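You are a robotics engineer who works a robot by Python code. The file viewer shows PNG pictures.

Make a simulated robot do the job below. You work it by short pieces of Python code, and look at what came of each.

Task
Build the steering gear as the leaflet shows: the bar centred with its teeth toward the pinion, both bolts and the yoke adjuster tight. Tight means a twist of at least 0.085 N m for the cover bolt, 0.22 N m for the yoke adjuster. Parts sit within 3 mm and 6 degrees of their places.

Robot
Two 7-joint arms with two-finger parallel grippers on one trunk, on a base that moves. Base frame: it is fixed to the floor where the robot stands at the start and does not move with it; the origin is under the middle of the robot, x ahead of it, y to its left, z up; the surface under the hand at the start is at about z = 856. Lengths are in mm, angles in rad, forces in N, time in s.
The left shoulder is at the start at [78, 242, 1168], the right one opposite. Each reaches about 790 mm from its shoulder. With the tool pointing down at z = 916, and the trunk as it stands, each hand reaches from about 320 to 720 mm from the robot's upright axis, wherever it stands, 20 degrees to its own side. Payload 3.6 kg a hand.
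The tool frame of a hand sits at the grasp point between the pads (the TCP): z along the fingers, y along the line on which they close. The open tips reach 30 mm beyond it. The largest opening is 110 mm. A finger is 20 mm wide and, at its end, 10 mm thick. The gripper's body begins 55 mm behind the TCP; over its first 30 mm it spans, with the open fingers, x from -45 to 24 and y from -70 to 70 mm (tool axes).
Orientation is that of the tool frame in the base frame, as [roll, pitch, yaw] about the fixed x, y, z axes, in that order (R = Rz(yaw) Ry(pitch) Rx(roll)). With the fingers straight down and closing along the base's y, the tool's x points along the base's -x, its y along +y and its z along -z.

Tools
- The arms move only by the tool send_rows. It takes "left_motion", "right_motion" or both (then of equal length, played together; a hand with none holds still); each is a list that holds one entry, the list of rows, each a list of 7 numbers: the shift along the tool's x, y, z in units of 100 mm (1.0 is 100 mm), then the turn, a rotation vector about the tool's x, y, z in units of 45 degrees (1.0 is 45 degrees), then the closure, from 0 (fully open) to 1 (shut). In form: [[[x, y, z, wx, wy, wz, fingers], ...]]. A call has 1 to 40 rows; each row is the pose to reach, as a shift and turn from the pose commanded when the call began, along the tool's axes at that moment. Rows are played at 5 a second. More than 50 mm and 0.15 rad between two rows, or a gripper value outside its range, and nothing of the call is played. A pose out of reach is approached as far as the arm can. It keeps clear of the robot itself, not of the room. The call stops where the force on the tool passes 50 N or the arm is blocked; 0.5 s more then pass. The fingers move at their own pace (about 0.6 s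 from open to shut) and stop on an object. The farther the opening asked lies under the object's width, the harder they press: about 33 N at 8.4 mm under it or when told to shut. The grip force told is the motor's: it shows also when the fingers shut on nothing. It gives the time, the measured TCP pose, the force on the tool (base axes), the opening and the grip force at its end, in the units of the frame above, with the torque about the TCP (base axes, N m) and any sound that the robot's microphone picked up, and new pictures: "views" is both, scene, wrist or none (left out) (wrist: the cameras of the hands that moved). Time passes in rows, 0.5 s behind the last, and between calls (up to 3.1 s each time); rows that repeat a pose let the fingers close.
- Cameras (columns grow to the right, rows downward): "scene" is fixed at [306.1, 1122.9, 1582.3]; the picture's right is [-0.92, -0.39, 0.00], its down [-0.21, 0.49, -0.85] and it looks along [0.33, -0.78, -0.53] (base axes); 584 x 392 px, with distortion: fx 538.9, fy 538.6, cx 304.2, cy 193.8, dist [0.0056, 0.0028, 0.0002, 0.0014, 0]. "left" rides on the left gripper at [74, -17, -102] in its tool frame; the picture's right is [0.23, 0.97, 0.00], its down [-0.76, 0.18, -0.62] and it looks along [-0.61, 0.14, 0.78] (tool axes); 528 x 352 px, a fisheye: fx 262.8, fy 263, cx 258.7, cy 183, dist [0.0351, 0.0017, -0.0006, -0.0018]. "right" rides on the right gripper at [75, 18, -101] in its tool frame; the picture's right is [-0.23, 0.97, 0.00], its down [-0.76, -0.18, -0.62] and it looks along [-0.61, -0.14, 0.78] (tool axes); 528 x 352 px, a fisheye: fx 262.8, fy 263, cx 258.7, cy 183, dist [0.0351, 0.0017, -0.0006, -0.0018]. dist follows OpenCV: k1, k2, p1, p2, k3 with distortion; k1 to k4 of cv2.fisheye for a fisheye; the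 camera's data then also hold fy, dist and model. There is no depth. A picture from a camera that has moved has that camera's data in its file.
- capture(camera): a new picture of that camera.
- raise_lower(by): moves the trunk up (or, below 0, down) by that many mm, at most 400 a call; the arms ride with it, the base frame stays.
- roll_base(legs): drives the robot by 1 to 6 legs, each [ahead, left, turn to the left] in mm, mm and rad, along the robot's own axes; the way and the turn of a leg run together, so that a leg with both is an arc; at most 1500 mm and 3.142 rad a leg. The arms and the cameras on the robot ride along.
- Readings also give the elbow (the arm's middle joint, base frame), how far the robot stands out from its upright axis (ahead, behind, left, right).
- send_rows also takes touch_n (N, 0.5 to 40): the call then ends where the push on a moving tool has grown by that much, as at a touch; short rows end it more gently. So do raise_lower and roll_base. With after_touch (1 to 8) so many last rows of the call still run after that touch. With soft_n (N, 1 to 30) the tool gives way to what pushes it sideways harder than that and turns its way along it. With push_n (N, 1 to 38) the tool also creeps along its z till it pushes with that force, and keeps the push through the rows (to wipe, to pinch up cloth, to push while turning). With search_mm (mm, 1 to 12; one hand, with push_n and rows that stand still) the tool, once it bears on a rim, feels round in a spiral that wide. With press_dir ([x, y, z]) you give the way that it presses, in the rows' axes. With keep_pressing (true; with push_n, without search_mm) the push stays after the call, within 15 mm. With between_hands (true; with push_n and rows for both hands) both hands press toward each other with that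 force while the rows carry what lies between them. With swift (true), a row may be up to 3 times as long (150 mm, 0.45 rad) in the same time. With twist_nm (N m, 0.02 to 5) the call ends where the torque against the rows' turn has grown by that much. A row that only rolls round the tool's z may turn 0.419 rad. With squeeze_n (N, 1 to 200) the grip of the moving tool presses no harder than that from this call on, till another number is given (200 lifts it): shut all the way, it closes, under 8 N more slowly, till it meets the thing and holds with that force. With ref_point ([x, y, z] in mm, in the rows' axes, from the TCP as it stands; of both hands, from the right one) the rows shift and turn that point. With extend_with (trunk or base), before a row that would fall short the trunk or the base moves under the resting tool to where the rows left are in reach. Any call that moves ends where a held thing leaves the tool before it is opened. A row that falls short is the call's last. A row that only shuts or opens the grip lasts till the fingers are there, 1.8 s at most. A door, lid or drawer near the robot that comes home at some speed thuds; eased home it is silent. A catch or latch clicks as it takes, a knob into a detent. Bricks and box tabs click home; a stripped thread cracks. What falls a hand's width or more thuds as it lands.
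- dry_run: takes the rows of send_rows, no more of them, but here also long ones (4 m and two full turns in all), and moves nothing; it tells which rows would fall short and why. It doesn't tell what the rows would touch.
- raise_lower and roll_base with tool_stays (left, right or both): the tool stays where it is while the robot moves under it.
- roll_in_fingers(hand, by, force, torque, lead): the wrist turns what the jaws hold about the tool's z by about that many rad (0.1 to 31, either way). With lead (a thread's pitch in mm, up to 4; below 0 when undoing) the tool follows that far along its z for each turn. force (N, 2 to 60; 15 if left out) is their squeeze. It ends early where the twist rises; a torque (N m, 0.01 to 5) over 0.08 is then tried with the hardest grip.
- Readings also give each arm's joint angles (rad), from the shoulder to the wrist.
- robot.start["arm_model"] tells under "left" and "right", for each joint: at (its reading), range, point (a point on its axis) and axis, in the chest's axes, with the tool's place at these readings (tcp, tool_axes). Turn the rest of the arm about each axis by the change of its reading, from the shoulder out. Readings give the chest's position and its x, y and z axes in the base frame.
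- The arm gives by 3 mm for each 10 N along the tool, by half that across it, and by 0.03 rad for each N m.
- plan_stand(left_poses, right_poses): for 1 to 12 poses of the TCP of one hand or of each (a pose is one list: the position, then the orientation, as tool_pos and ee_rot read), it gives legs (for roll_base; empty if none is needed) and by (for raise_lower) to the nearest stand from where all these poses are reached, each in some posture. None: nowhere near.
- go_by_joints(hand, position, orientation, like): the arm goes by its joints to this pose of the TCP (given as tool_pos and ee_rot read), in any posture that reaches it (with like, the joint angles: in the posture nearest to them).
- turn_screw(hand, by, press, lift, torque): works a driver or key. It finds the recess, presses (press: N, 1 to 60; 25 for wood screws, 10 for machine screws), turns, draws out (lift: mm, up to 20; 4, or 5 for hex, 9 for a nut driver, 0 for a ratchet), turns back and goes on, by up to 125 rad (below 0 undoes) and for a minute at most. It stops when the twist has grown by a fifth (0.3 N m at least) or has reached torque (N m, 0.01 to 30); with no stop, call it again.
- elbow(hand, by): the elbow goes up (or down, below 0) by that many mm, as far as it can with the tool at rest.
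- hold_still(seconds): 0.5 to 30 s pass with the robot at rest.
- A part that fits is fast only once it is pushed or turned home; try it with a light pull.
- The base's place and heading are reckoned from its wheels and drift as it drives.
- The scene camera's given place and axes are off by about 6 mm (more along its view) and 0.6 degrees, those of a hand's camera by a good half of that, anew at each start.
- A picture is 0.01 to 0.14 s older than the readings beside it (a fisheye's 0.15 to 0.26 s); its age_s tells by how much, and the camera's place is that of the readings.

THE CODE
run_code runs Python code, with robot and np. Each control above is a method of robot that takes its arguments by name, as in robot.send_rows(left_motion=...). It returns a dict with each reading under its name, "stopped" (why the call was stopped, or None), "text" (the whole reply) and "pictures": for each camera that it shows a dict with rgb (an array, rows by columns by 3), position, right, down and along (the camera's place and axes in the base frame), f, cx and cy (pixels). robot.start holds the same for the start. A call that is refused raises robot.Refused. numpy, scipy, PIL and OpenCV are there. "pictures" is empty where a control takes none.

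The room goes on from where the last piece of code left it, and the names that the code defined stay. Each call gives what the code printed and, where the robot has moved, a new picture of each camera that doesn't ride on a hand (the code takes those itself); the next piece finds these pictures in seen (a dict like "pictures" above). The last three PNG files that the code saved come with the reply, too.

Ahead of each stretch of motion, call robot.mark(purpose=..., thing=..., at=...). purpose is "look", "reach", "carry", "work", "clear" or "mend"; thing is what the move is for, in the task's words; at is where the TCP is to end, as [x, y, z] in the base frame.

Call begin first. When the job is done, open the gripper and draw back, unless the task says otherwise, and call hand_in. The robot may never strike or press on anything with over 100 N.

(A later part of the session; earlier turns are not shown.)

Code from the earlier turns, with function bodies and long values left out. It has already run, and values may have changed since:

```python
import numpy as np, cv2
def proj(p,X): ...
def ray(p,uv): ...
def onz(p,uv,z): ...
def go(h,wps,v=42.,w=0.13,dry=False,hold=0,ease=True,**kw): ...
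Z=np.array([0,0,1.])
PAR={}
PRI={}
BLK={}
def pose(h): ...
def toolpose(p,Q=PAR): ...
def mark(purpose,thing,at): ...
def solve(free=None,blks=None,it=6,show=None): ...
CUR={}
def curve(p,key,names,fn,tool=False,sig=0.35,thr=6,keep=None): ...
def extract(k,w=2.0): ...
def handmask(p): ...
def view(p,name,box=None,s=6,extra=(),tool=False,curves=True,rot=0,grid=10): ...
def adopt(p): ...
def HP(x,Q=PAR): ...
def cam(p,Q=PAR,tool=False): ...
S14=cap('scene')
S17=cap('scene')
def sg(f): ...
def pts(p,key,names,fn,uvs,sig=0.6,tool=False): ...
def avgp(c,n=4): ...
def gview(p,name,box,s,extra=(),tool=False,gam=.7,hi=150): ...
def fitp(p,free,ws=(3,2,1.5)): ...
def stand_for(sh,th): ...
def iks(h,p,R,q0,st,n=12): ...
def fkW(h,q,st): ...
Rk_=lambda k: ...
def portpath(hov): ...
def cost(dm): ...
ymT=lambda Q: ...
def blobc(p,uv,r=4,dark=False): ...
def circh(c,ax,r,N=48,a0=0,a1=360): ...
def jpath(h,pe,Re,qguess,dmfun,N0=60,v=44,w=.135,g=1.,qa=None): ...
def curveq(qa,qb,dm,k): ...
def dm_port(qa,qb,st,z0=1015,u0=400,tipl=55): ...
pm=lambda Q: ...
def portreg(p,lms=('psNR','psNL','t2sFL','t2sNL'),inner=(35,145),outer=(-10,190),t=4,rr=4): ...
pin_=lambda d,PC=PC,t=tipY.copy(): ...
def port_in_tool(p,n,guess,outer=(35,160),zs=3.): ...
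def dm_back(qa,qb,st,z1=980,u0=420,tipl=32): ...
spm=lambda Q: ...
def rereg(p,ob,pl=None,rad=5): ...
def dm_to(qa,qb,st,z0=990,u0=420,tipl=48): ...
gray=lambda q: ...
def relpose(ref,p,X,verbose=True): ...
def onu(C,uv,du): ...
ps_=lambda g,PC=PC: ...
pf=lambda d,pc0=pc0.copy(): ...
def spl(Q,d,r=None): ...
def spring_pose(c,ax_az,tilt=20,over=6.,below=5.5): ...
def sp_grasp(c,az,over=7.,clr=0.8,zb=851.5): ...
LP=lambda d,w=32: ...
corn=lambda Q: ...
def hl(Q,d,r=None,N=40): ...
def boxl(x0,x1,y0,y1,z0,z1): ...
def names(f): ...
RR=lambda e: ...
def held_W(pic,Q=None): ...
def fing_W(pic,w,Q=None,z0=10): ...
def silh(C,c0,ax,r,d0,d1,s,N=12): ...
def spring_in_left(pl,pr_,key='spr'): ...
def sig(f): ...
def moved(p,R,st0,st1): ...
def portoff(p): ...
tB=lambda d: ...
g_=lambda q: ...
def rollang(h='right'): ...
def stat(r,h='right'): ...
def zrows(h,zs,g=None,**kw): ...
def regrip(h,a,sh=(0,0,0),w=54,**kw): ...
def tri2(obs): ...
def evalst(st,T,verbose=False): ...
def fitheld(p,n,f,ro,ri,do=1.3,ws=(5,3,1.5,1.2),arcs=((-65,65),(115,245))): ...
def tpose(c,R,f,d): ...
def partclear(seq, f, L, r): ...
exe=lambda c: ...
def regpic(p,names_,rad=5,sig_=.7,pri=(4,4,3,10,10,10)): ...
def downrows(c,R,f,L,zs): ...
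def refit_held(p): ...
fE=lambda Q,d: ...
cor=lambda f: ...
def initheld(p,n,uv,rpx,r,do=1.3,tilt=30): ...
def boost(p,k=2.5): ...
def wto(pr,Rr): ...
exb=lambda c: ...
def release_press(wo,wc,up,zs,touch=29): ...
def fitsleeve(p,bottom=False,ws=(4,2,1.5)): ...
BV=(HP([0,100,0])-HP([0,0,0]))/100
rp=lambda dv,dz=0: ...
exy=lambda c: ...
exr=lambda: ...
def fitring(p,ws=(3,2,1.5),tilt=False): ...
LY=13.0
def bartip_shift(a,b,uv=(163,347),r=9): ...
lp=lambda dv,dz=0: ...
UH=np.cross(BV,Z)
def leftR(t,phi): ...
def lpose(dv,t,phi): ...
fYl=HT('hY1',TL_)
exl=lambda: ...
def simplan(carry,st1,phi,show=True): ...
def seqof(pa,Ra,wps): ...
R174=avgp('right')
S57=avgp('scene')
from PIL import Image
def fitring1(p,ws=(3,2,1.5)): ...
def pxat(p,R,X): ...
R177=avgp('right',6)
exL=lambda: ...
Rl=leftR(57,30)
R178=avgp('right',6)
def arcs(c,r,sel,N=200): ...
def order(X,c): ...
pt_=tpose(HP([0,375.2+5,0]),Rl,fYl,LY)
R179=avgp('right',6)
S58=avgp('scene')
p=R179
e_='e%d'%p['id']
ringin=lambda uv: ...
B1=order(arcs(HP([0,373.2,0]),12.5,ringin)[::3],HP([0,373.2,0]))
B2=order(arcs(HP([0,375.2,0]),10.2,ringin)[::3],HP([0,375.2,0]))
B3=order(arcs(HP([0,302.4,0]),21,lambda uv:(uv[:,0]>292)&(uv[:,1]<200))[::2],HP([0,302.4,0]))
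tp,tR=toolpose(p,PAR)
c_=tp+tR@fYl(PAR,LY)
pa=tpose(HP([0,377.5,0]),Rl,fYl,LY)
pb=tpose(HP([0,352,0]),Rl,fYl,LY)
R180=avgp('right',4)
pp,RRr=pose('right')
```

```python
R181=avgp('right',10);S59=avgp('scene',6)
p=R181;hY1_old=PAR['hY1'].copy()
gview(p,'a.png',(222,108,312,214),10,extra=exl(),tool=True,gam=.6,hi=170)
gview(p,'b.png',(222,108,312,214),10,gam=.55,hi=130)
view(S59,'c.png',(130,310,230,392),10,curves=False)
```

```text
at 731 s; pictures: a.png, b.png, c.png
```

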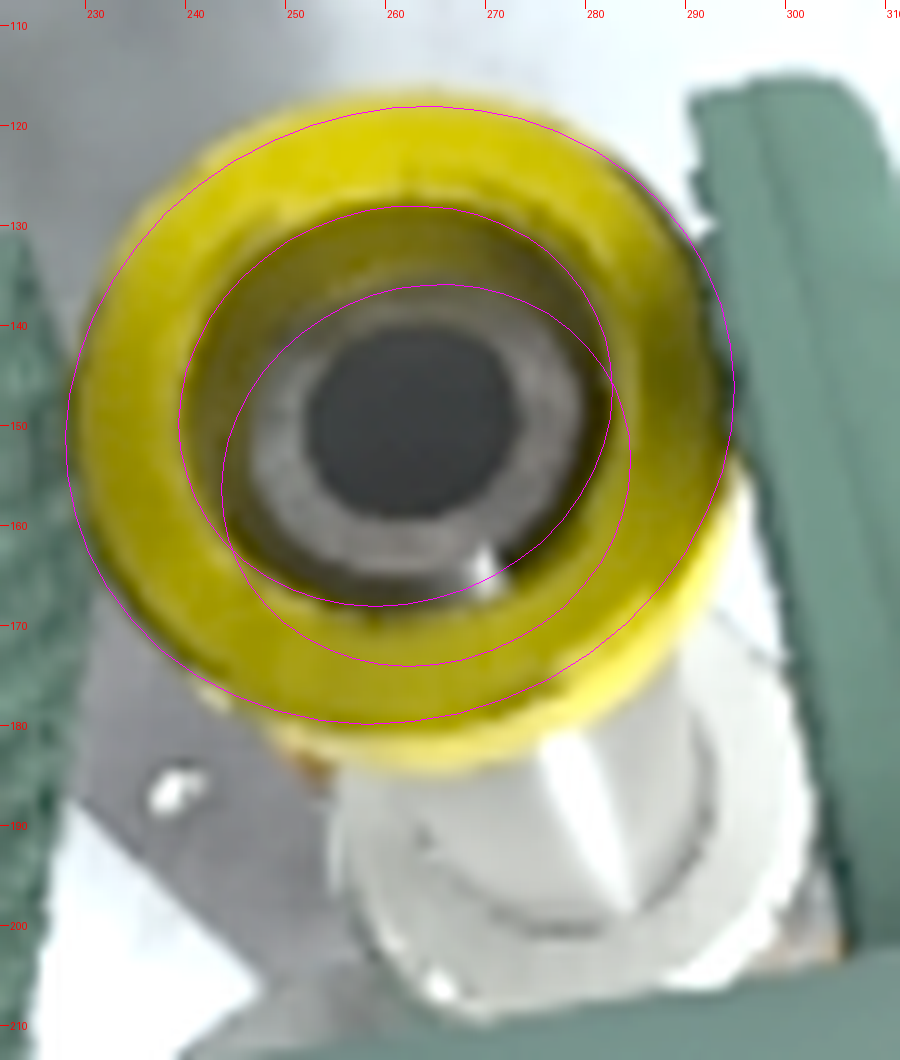

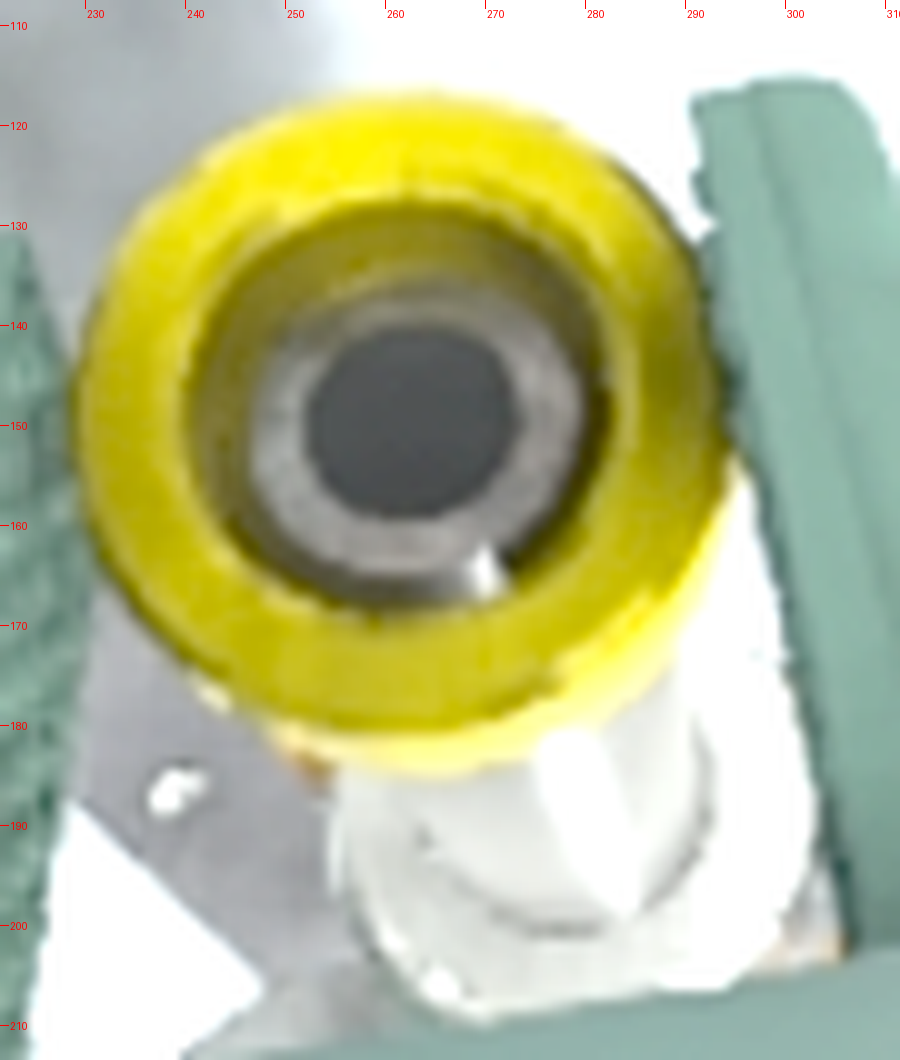

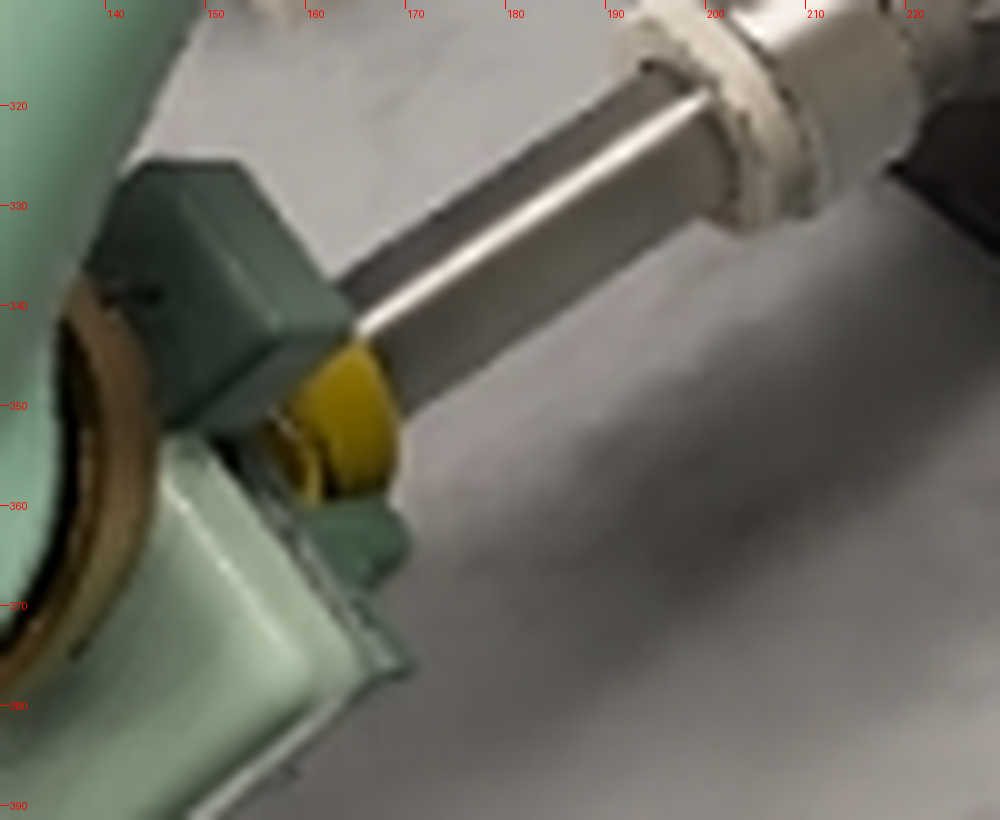

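```python
p=R181;e_='e%d'%p['id']
for k in [k for k in BLK if k[0]==R174['id'] and k[1] in('ho','hi','hb')]: BLK.pop(k)
PRI['hY1']=(hY1_old.copy(),np.array([1.5,.5,1.5,.02,.2]))
curve(p,'ho',['hY1'],lambda Q,C:fYl(Q,1.3,20.02,24,-70,60),tool=True)
curve(p,'hi',['hY1'],lambda Q,C:fYl(Q,1.3,12.95,16,-50,40),tool=True)
curve(p,'hj',['hY1'],lambda Q,C:fYl(Q,1.3,12.95,16,110,215),tool=True)
curve(p,'hk',['hY1'],lambda Q,C:fYl(Q,11.7,20.02,16,120,200),tool=True)
curve(p,'hl',['hY1'],lambda Q,C:fYl(Q,.6,19.4,16,130,200),tool=True)
for w_ in (2.5,1.5,1.2):
    for k in ('ho','hi','hj','hk','hl'): extract((p['id'],k),w_)
    solve(['hY1'])
print(hY1_old,PAR['hY1'],np.degrees(PAR['hY1'][3:]),'ring mid',fYl(PAR,6.5))
ringk={k:BLK.pop(k) for k in list(BLK) if k[0]==p['id']};ringc={k:CUR.pop(k) for k in list(CUR) if k[0]==p['id']}
PRI[e_][1][:]=[4,4,4,5,5,5]
pts(p,'ini',[],lambda Q:[HP([0,375.2,0])],[[262.6,150]],.3);solve([e_]);BLK.pop((p['id'],'ini'),None)
C1=circh(HP([0,375.2,0]),BV,6.9,30);C2=order(arcs(HP([0,375.2,0]),10.2,lambda uv:uv[:,1]>146)[::4],HP([0,375.2,0]))
C3=order(arcs(HP([0,302.4,0]),21,lambda uv:(uv[:,0]>292)&(uv[:,1]<200)&(uv[:,1]>174))[::2],HP([0,302.4,0]))
C4=order(arcs(HP([0,302.4,0]),13.7,lambda uv:(uv[:,1]>186))[::4],HP([0,302.4,0]))
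curve(p,'a1',[],lambda Q,C:C1);curve(p,'a2',[],lambda Q,C:C2)
fitp(p,[e_],ws=(1.5,1,1))
tp,tR=toolpose(p,PAR);print(tp,pose('right')[0]);c_=tp+tR@fYl(PAR,6.5);print('ring mid in housing axes',(c_-HP([0,0,0]))@np.c_[UH,BV,Z],np.degrees((tR@(fYl(PAR,1)-fYl(PAR,0)))@np.c_[UH,Z]))
gview(p,'a.png',(222,108,312,214),10,extra=[C1,C2,C3,C4],gam=.6,hi=220)
gview(p,'b.png',(222,108,312,214),10,extra=exl()+[fYl(PAR,11.7,20.02)],tool=True,gam=.6,hi=220)
```

```text
[-2.81 -0.32 23.93 -0.    0.  ] [-2.58 -0.28 23.82 -0.    0.01] [-0.    0.34] ring mid [-8.03 -0.28 27.36]
{'e817': array([-1.19,  0.6 ,  2.23,  0.27,  0.03,  0.27])}
[436.32 923.82 963.86] [437.51 923.22 961.63]
ring mid in housing axes [ -1.12 378.8    2.21] [ 0.02 -0.02]
at 731 s; pictures: a.png, b.png
```

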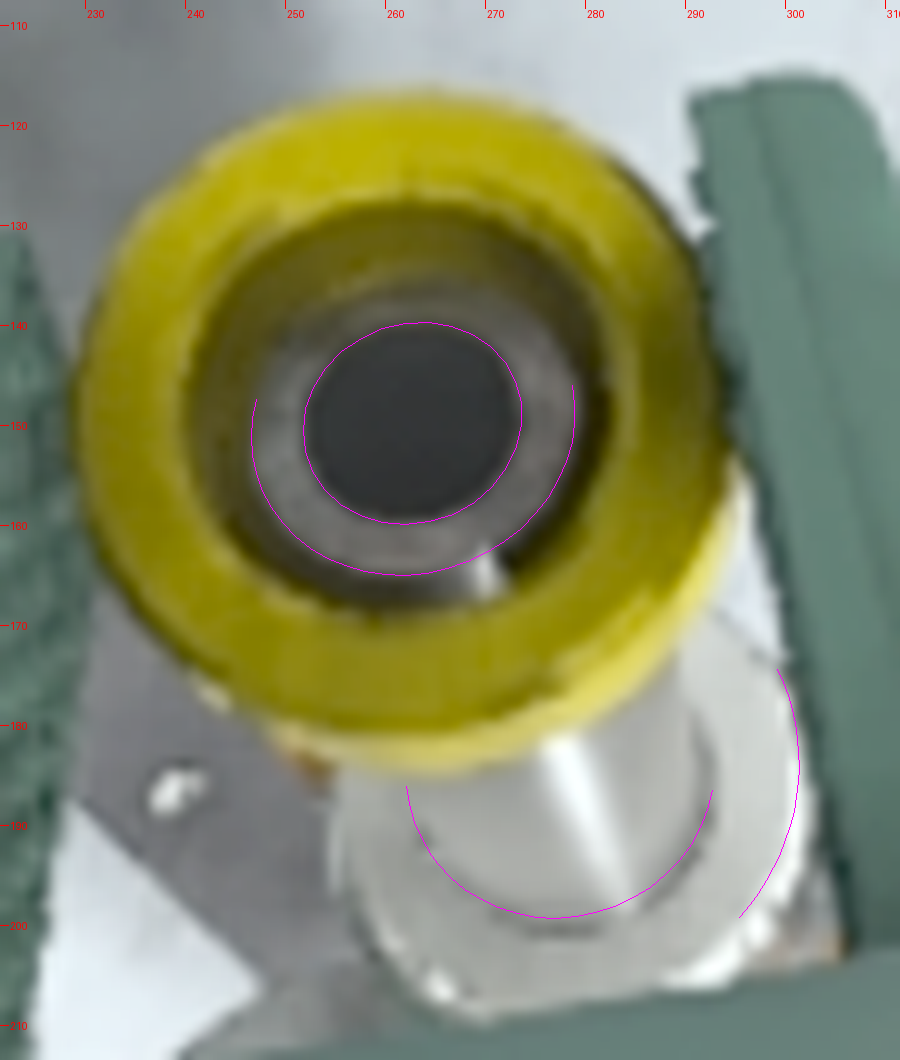

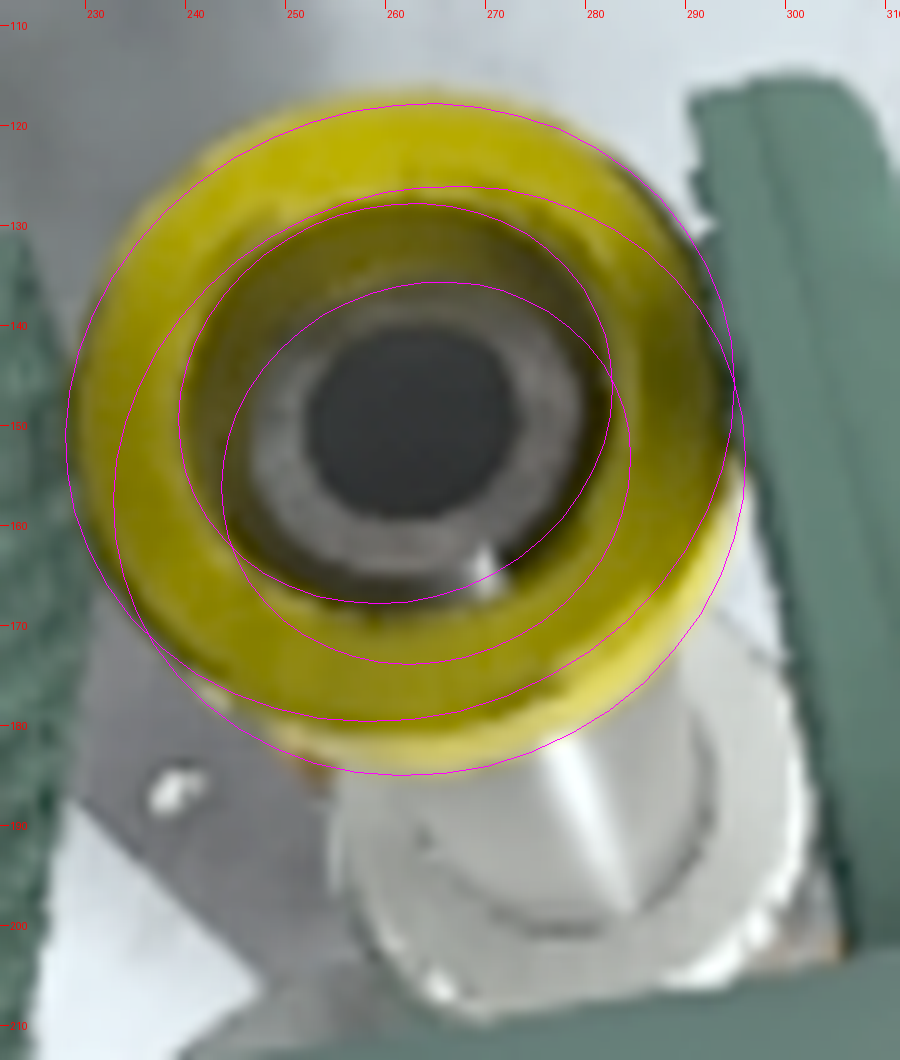

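```python
view(R179,'a.png',(0,0,528,352),2,curves=False)
view(R181,'b.png',(0,0,528,352),2,curves=False)
print(R178.keys())
for p in (R178,R179,R181): print(p['id'],toolpose(p,PAR)[0],PAR['e%d'%p['id']],np.array(p['position']))
```

```text
dict_keys(['position', 'right', 'down', 'along', 'f', 'cx', 'cy', 'fy', 'dist', 'model', 'age_s', 'rgb', 'tcp', 'Rt', 'w', 'cam', 'id', 'st', 'rgb0', 'f32', 'mask'])
797 [439.2  946.75 961.42] [ 1.86 -2.11 -0.16 -0.12 -0.11 -6.1 ] [ 781.9  829.7 1005.4]
803 [438.44 933.73 961.17] [ 1.34  1.41 -0.48  0.7  -0.01 -4.55] [ 773.   818.  1005.1]
817 [436.32 923.82 963.86] [-1.19  0.6   2.23  0.27  0.03  0.27] [ 767.4  806.8 1007.7]
at 731 s; pictures: a.png, b.png
```

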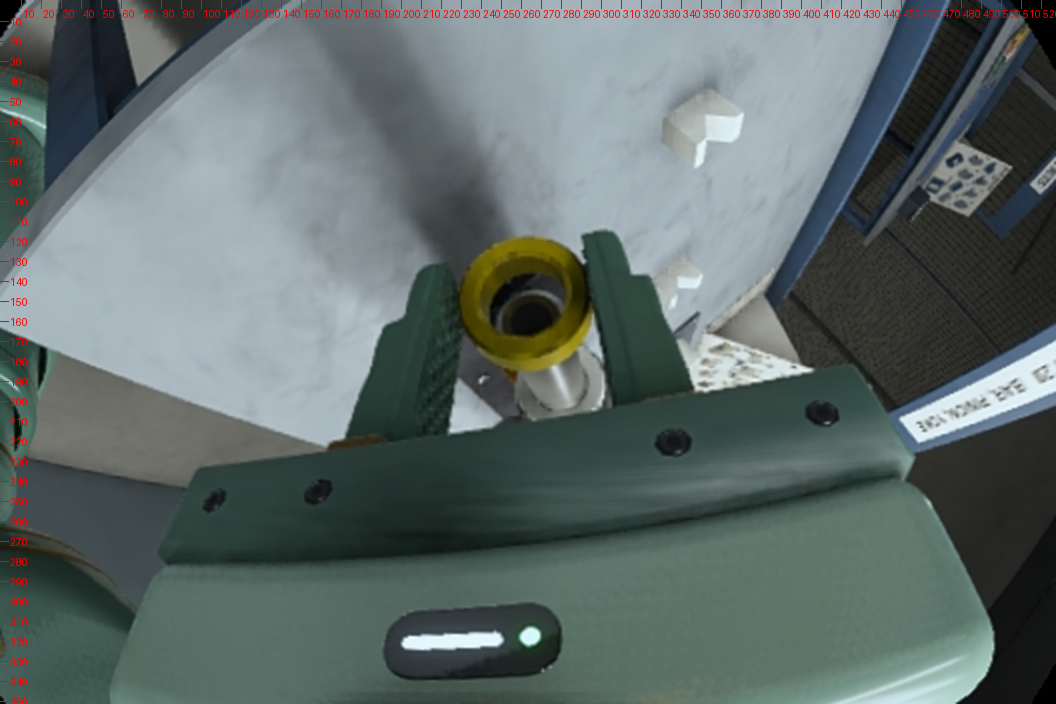

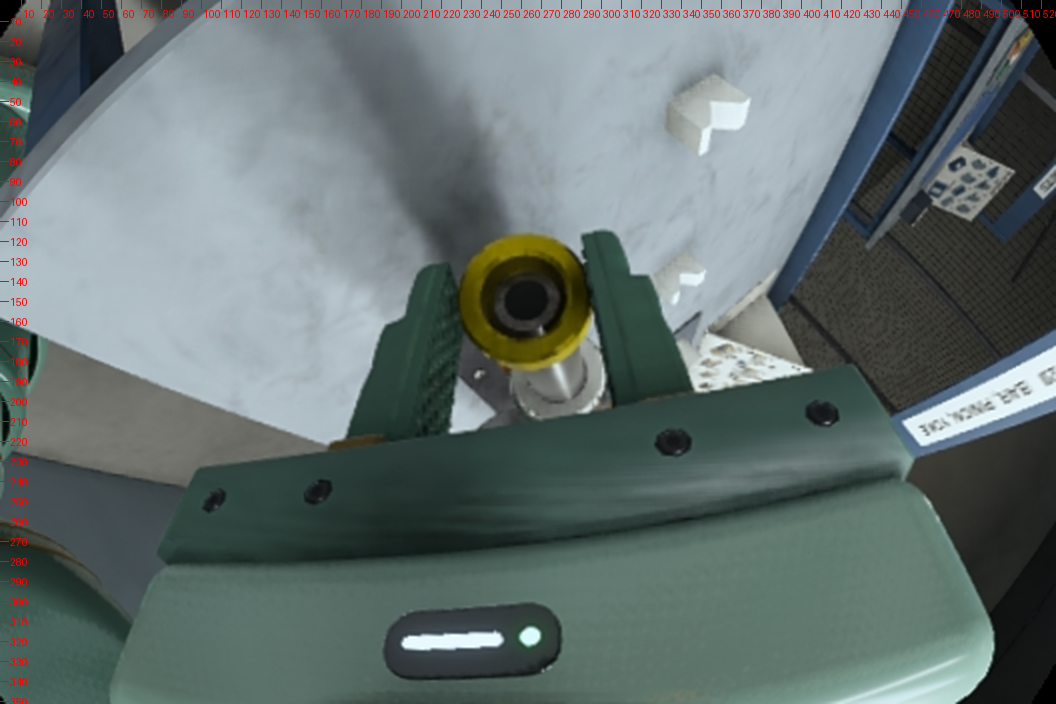

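```python
p=R181;e_='e%d'%p['id']
for k in [k for k in BLK if k[0]==p['id']]: BLK.pop(k)
for k in [k for k in CUR if k[0]==p['id']]: CUR.pop(k)
C9=cam(R179,PAR,False)
def atd(uv,d):
    X1=onz(C9,np.array([uv],float),0.)[0] if False else None
    return None
import types
o_=np.array(C9['position']) if isinstance(C9,dict) and 'position' in C9 else None
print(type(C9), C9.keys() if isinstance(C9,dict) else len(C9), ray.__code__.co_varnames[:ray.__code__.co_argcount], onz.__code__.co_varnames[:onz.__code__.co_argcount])
ex1=[circh(HP([0,375.2-1.1+d_,0]),BV,20) for d_ in (1.3,11.7)]
ex2=[circh(HP([0,375.2-7.3+d_,0]),BV,20) for d_ in (1.3,11.7)]
view(S59,'a.png',(140,325,215,375),14,extra=ex1+exL()[:2],curves=False)
view(S59,'b.png',(140,325,215,375),14,extra=ex2+exL()[:2],curves=False)
view(S57,'c.png',(140,325,215,375),14,extra=exL(),curves=False)
```

```text
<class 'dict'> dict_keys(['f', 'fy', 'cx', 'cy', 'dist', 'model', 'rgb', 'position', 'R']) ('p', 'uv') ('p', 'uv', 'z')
at 731 s; pictures: a.png, b.png, c.png
```

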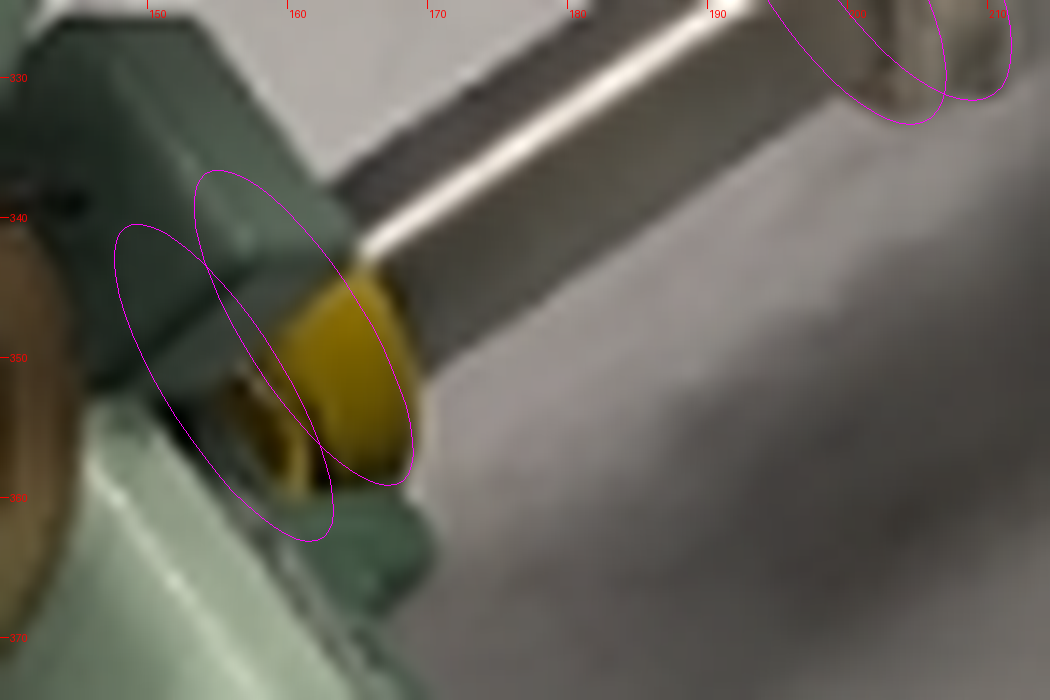

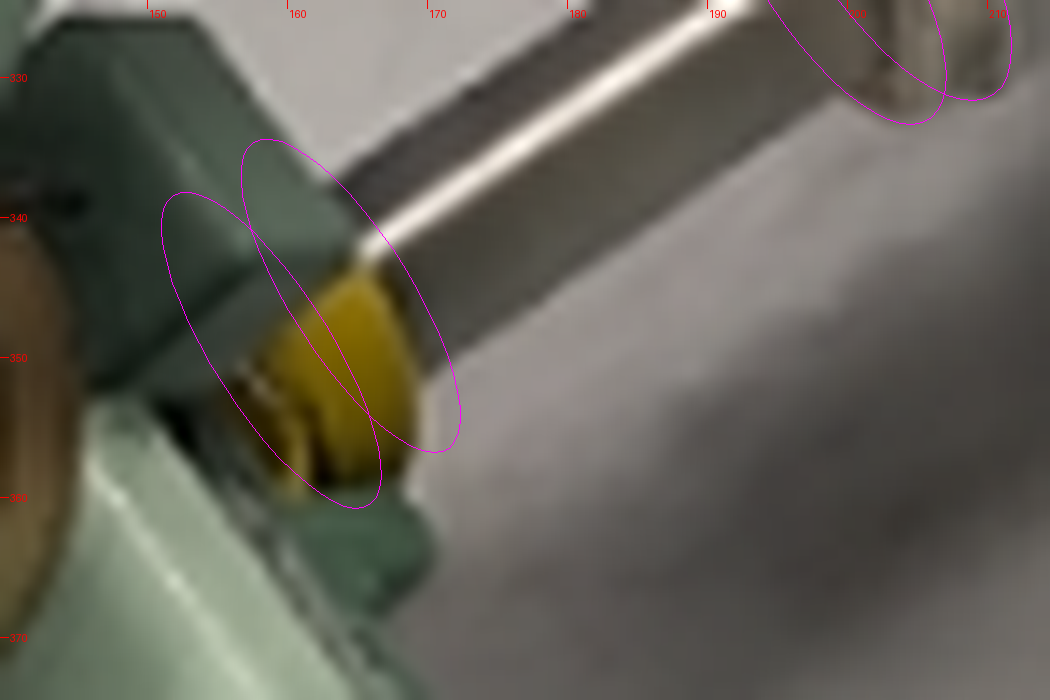

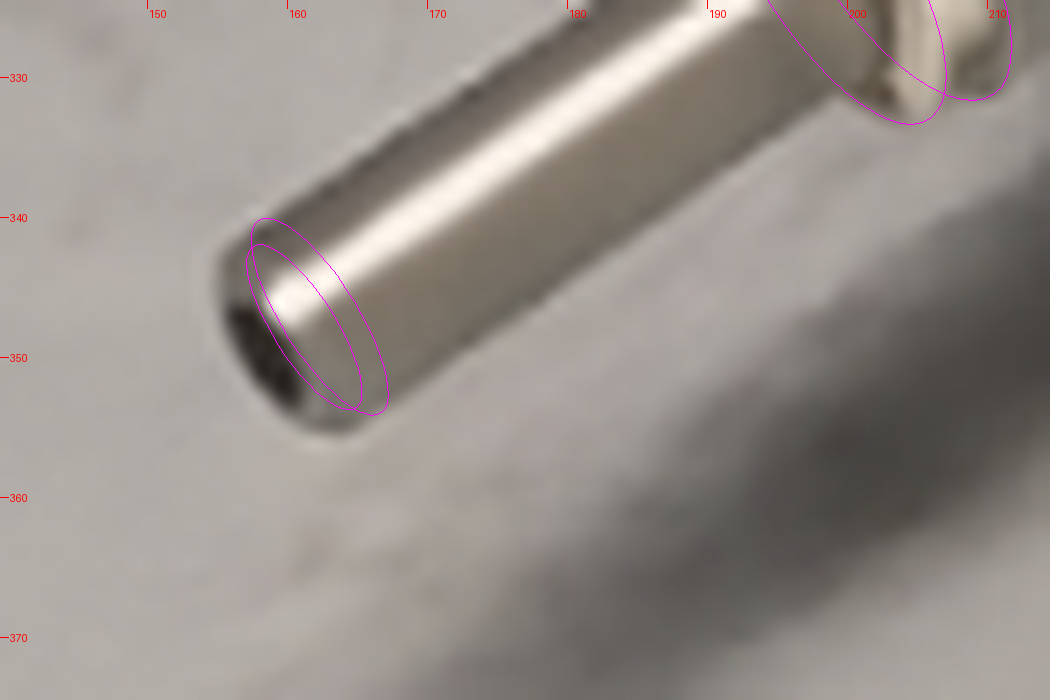

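```python
print({k:PAR[k] for k in ('H','Hd','bar','barR','rbar','endL','endR','tip27','tip25','tipb','endD','bD','collar')})
exR=lambda:[circh(HP([0,-94.1,0]),BV,23),circh(HP([0,-107.1,0]),BV,20),circh(HP([0,-174.8,0]),BV,10.5),circh(HP([0,-172.8,0]),BV,12.5)]
view(R177,'a.png',(155,135,235,180),12,extra=exL(),curves=False)
view(R177,'b.png',(455,125,520,170),14,extra=exR(),curves=False)
view(S57,'c.png',(335,190,385,235),20,extra=exR(),curves=False)
```

```text
{'H': array([451.76, 523.55, 945.42,  13.17]), 'Hd': array([ 18.93,  46.34, -95.44, 294.46, -50.56, -41.83,  14.63,  74.95, 238.93,  30.14]), 'bar': array([629.49, 884.41,  11.11, 385.77, 936.06]), 'barR': array([634.39, 387.06, 883.35]), 'rbar': array([12.4]), 'endL': array([447.92, 817.98, 945.45]), 'endR': array([453.01, 428.12, 945.4 ]), 'tip27': array([-0.15, 82.32, -0.92]), 'tip25': array([ 0.49, 81.97, -1.26]), 'tipb': array([  0.36, -12.22,  -0.6 ,   6.89]), 'endD': array([6.84, 9.93, 5.  ]), 'bD': array([20.15, 13.49,  7.55, 20.92, 26.  , 11.8 ]), 'collar': array([19.99, 23.19])}
at 731 s; pictures: a.png, b.png, c.png
```

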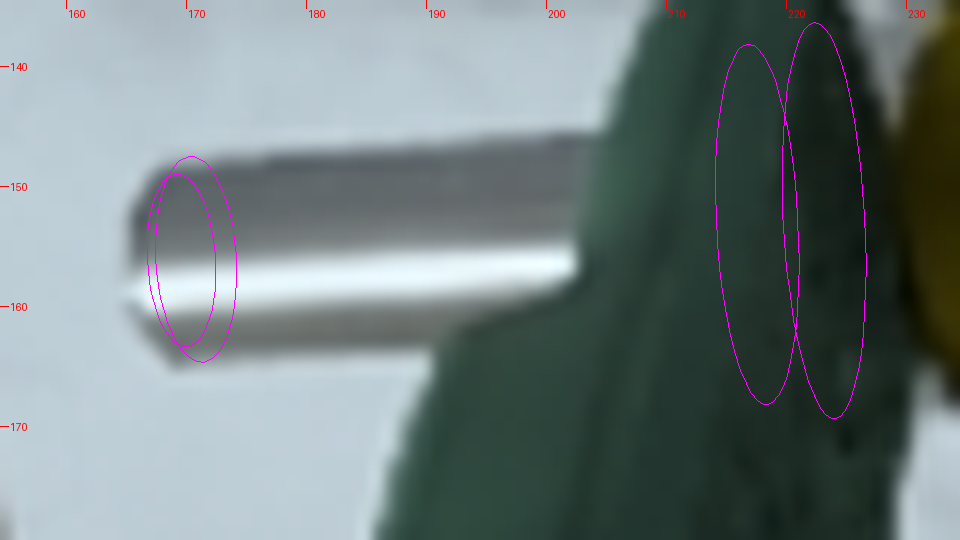

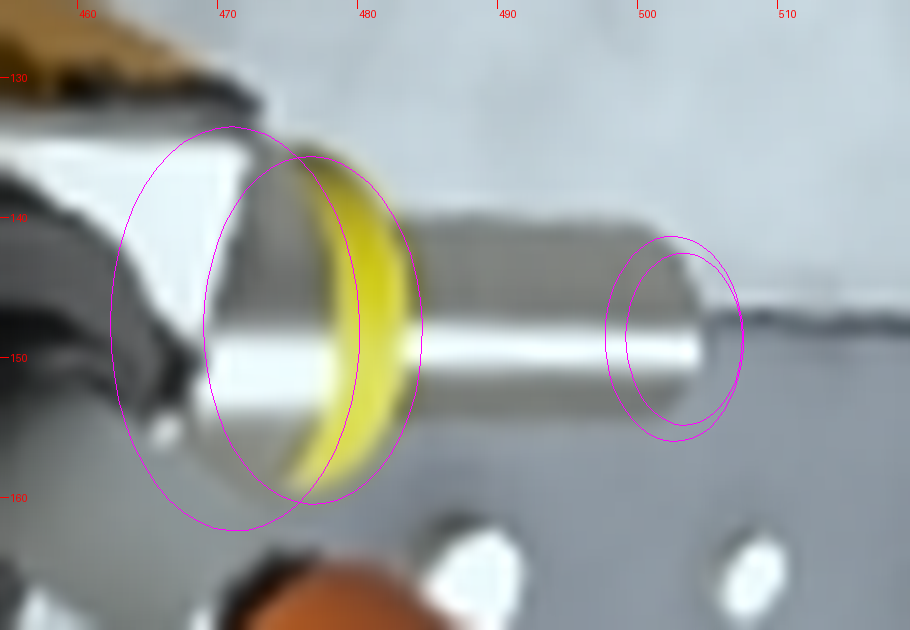

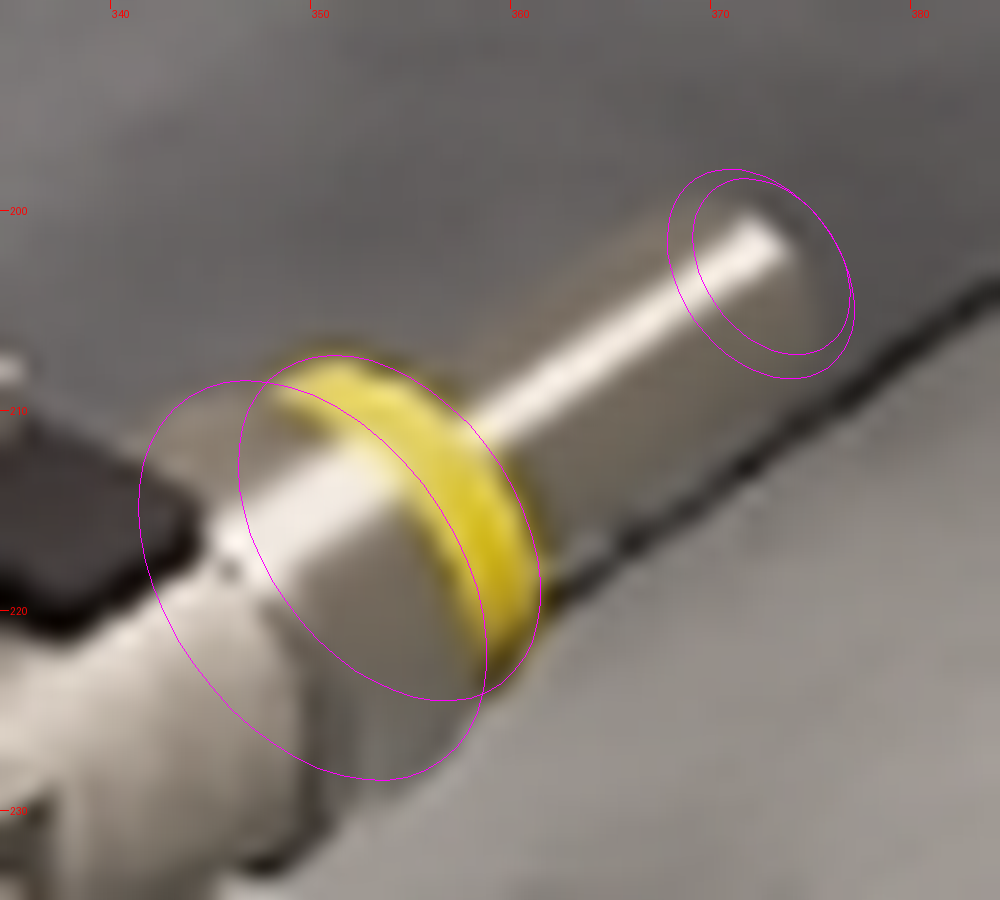

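```python
tiles=[]
from PIL import ImageDraw
for k in range(0,60):
    s=globals().get('S%d'%k)
    if s is None: continue
    a=s['rgb'][325:365,145:215];im=Image.fromarray(a).resize((210,120),Image.BICUBIC);d=ImageDraw.Draw(im);d.text((2,2),'S%d'%k,fill=(255,0,0));d.line([(10*3,0),(10*3,120)],fill=(255,0,255));tiles.append(np.array(im))
while len(tiles)%7: tiles.append(np.zeros_like(tiles[0]))
Image.fromarray(np.vstack([np.hstack(tiles[i:i+7]) for i in range(0,len(tiles),7)])).save('a.png')
```

```text
at 731 s; pictures: a.png
```

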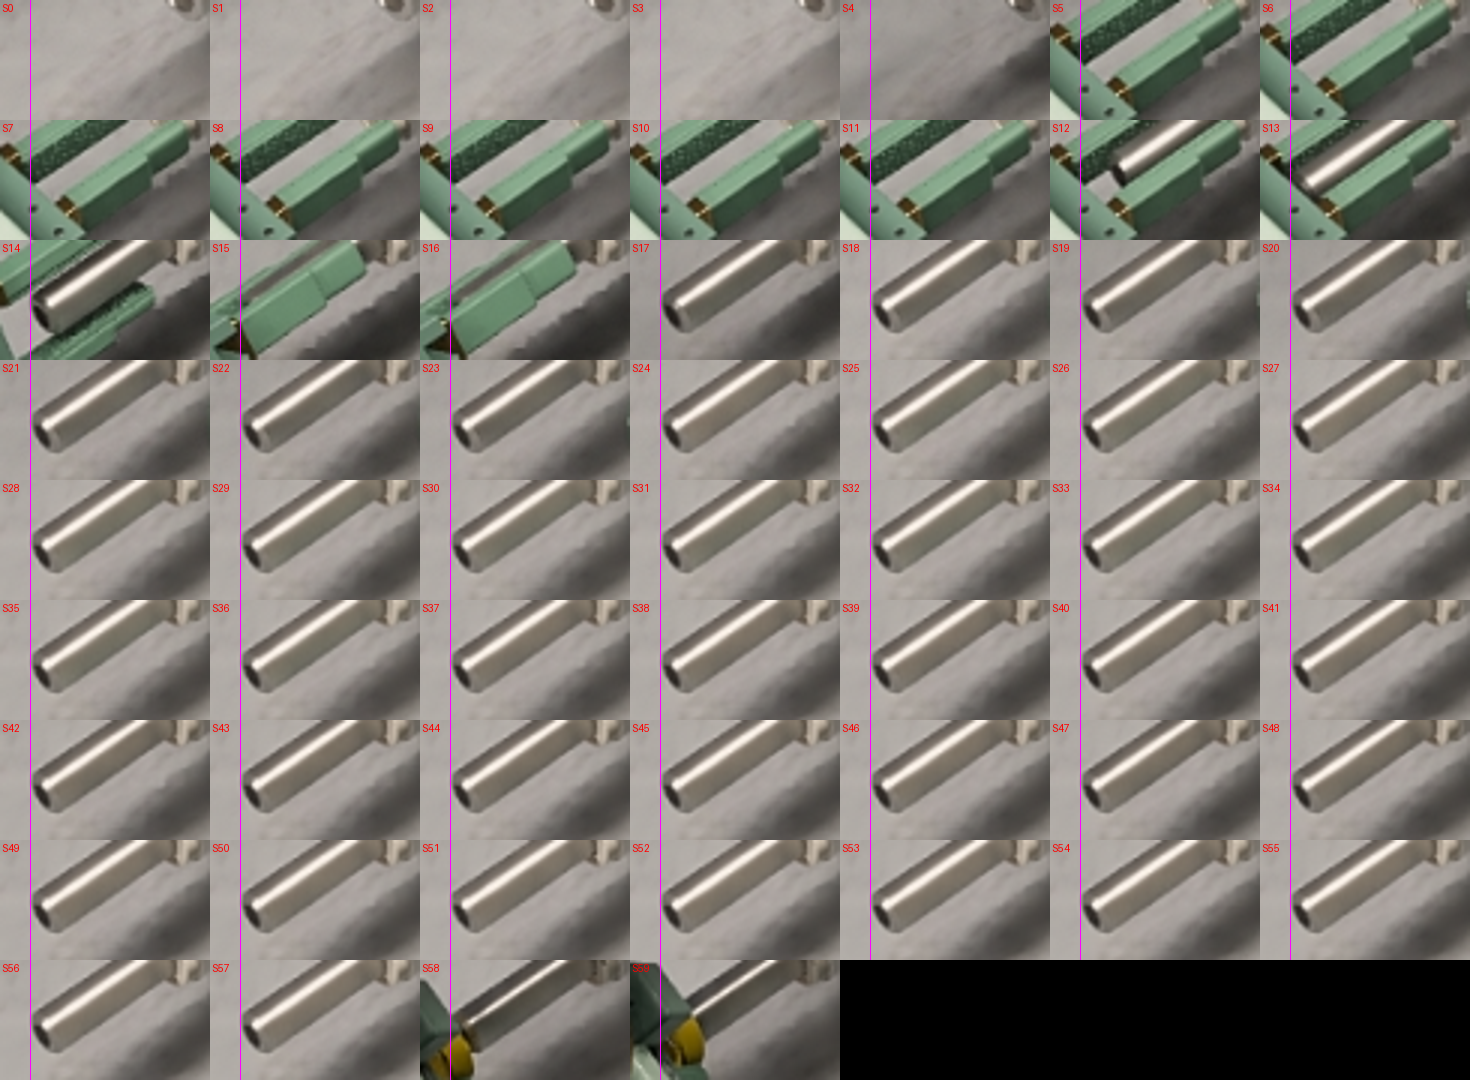

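```python
print([round(bartip_shift(S17,globals()['S%d'%k]),2) for k in (14,18,22,26,30,40,50,57)], S14['id'],S17['id'])
cands={'L':[],'R':[]}
for nm,s in list(globals().items()):
    if isinstance(s,dict) and nm[0] in 'LR' and nm[1:].isdigit() and 'rgb' in s and s.get('id',0)>=S14['id']-6:
        try: C=cam(s,PAR,False)
        except Exception as e: continue
        for side,(a,b) in {'L':(294.4,378),'R':(-94.1,-173)}.items():
            X=np.array([HP([0,a,0]),HP([0,(a+b)/2,0]),HP([0,b,0])])
            if ((X-C['position'])@C['R'][:,2]<=0).any() and ((X-C['position'])@C['R'][2]<=0).any(): pass
            uv=proj(C,X)
            if not np.isfinite(uv).all() or (uv<5).any() or (uv[:,0]>522).any() or (uv[:,1]>345).any(): continue
            m=handmask(s);vis=[not m[int(v),int(u)] for u,v in uv]
            if vis[0] and vis[2]: cands[side].append((round(float(np.linalg.norm(uv[2]-uv[0])),1),nm,s['id'],uv[0].round().tolist(),uv[2].round().tolist()))
for k in cands:
    print(k);[print('  ',c) for c in sorted(cands[k],reverse=True)[:16]]
```

```text
[0.42, 0.07, 0.17, 0.07, 0.07, 0.07, 0.08, 0.14] 58 69
L
   (85.2, 'L101', 341, [159.0, 197.0], [82.0, 233.0])
   (27.2, 'R80', 239, [281.0, 244.0], [281.0, 272.0])
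   (26.3, 'R130', 499, [444.0, 225.0], [465.0, 241.0])
   (26.0, 'R132', 519, [447.0, 226.0], [468.0, 242.0])
   (23.3, 'R76', 203, [358.0, 249.0], [367.0, 271.0])
   (22.1, 'R78', 229, [295.0, 266.0], [297.0, 288.0])
   (13.6, 'R103', 339, [100.0, 342.0], [87.0, 343.0])
   (13.3, 'R106', 347, [100.0, 339.0], [87.0, 340.0])
   (2.6, 'R171', 750, [291.0, 191.0], [293.0, 193.0])
   (2.6, 'R170', 743, [291.0, 191.0], [293.0, 193.0])
R
   (104.9, 'L87', 275, [89.0, 324.0], [141.0, 233.0])
   (104.6, 'L86', 274, [90.0, 322.0], [141.0, 231.0])
   (104.3, 'L72', 174, [90.0, 321.0], [141.0, 231.0])
   (104.3, 'L71', 172, [90.0, 321.0], [141.0, 231.0])
   (104.3, 'L70', 170, [90.0, 321.0], [141.0, 231.0])
   (104.3, 'L69', 166, [90.0, 321.0], [141.0, 231.0])
   (79.6, 'R175', 781, [171.0, 230.0], [249.0, 241.0])
   (73.8, 'R33', 101, [311.0, 251.0], [352.0, 313.0])
   (73.3, 'R32', 99, [312.0, 252.0], [352.0, 313.0])
   (71.3, 'R89', 295, [344.0, 216.0], [402.0, 257.0])
   (71.0, 'R38', 110, [269.0, 258.0], [285.0, 327.0])
   (70.8, 'R37', 108, [269.0, 259.0], [285.0, 328.0])
   (70.7, 'R45', 123, [266.0, 258.0], [280.0, 328.0])
   (70.5, 'R44', 121, [268.0, 258.0], [282.0, 327.0])
   (70.4, 'R46', 125, [267.0, 258.0], [281.0, 327.0])
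   (69.9, 'R88', 289, [342.0, 214.0], [400.0, 254.0])
at 731 s; pictures: none, as the robot has not moved
```

```python
cands={'L':[],'R':[]}
for nm,s in list(globals().items()):
    if isinstance(s,dict) and nm[0] in 'LR' and nm[1:].isdigit() and 'rgb' in s and s.get('id',0)>=50:
        try: C=cam(s,PAR,False)
        except Exception as e: continue
        for side,(a,b) in {'L':(294.4,378),'R':(-94.1,-173)}.items():
            X=np.array([HP([0,a,0]),HP([0,(a+b)/2,0]),HP([0,b,0])])
            uv=proj(C,X)
            if not np.isfinite(uv).all() or (uv<5).any() or (uv[:,0]>522).any() or (uv[:,1]>345).any(): continue
            m=handmask(s);vis=[bool(m[int(v),int(u)]) for u,v in uv]
            if vis[0] and vis[2]: cands[side].append((round(float(np.linalg.norm(uv[2]-uv[0])),1),nm,s['id'],uv[0].round().tolist(),uv[2].round().tolist()))
for k in cands:
    print(k);[print('  ',c) for c in sorted(cands[k],reverse=True)[:22]]
```

```text
L
   (102.4, 'L25', 57, [258.0, 121.0], [258.0, 224.0])
   (101.4, 'L28', 66, [259.0, 121.0], [258.0, 223.0])
   (101.2, 'L26', 60, [257.0, 119.0], [256.0, 221.0])
   (101.0, 'L27', 62, [259.0, 121.0], [259.0, 222.0])
   (97.0, 'L29', 67, [258.0, 118.0], [257.0, 215.0])
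   (85.8, 'R146', 603, [246.0, 54.0], [173.0, 8.0])
   (84.5, 'R145', 599, [247.0, 65.0], [176.0, 19.0])
   (82.6, 'R159', 669, [248.0, 67.0], [179.0, 21.0])
   (47.1, 'L99', 320, [96.0, 102.0], [50.0, 114.0])
   (47.1, 'L100', 326, [96.0, 102.0], [50.0, 114.0])
   (46.8, 'L103', 372, [95.0, 101.0], [50.0, 113.0])
   (46.8, 'L102', 352, [95.0, 102.0], [50.0, 114.0])
   (42.7, 'R152', 637, [72.0, 95.0], [30.0, 105.0])
   (42.4, 'R181', 817, [279.0, 187.0], [262.0, 148.0])
   (42.3, 'R135', 539, [70.0, 86.0], [29.0, 97.0])
   (42.1, 'R153', 641, [70.0, 113.0], [29.0, 120.0])
   (41.8, 'R136', 543, [60.0, 110.0], [19.0, 118.0])
   (41.6, 'R180', 813, [279.0, 189.0], [262.0, 151.0])
   (41.6, 'R137', 550, [55.0, 112.0], [14.0, 121.0])
   (41.2, 'R139', 564, [45.0, 110.0], [5.0, 120.0])
   (41.0, 'R154', 644, [47.0, 111.0], [7.0, 120.0])
   (40.8, 'R140', 574, [46.0, 109.0], [7.0, 118.0])
R
   (127.5, 'R13', 53, [239.0, 68.0], [272.0, 191.0])
   (98.1, 'R120', 431, [400.0, 11.0], [498.0, 14.0])
   (97.3, 'R121', 439, [403.0, 11.0], [500.0, 15.0])
   (91.6, 'R132', 519, [154.0, 44.0], [70.0, 7.0])
   (89.9, 'R123', 463, [381.0, 12.0], [471.0, 13.0])
   (89.9, 'R122', 455, [381.0, 12.0], [471.0, 13.0])
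   (83.0, 'R101', 331, [383.0, 87.0], [466.0, 77.0])
   (81.8, 'R112', 373, [377.0, 83.0], [459.0, 75.0])
   (81.8, 'R111', 368, [377.0, 83.0], [459.0, 75.0])
   (81.8, 'R110', 363, [378.0, 84.0], [459.0, 76.0])
   (80.9, 'R129', 491, [376.0, 80.0], [456.0, 72.0])
   (80.6, 'R100', 328, [377.0, 82.0], [457.0, 74.0])
   (79.8, 'R109', 358, [374.0, 79.0], [453.0, 71.0])
   (79.8, 'L111', 467, [356.0, 131.0], [432.0, 154.0])
   (78.8, 'L110', 459, [357.0, 132.0], [432.0, 155.0])
   (78.3, 'L109', 443, [355.0, 130.0], [430.0, 153.0])
   (76.3, 'R69', 171, [162.0, 20.0], [238.0, 10.0])
   (76.3, 'L108', 435, [349.0, 121.0], [422.0, 144.0])
   (76.2, 'R70', 173, [160.0, 21.0], [236.0, 10.0])
   (76.0, 'R82', 273, [161.0, 21.0], [236.0, 11.0])
   (75.0, 'R128', 487, [365.0, 71.0], [440.0, 64.0])
   (74.9, 'R102', 334, [364.0, 73.0], [438.0, 66.0])
at 731 s; pictures: none, as the robot has not moved
```

```python
def tile(s,side,sc=6,half=(75,55)):
    a,b={'L':(294.4,378),'R':(-94.1,-173)}[side]
    c=proj(cam(s,PAR,False),HP([0,(a+b)/2,0])[None])[0]
    x0=int(np.clip(c[0]-half[0],0,528-2*half[0]));y0=int(np.clip(c[1]-half[1],0,352-2*half[1]))
    view(s,'t.png',(x0,y0,x0+2*half[0],y0+2*half[1]),sc,extra=exL() if side=='L' else [exR()[i] for i in (0,2,3)],curves=False);return np.array(Image.open('t.png').convert('RGB'))
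A_=np.vstack([np.hstack([tile(globals()[n],'L',5,(70,70)) for n in row]) for row in (('L28','L29'),('R146','R159'))]);
B_=np.vstack([np.hstack([tile(globals()[n],'R',5,(70,70)) for n in row]) for row in (('R13','R101'),('L111','R120'))])
import os;os.remove('t.png')
Image.fromarray(A_).save('a.png');Image.fromarray(B_).save('b.png')
```

```text
at 731 s; pictures: a.png, b.png
```

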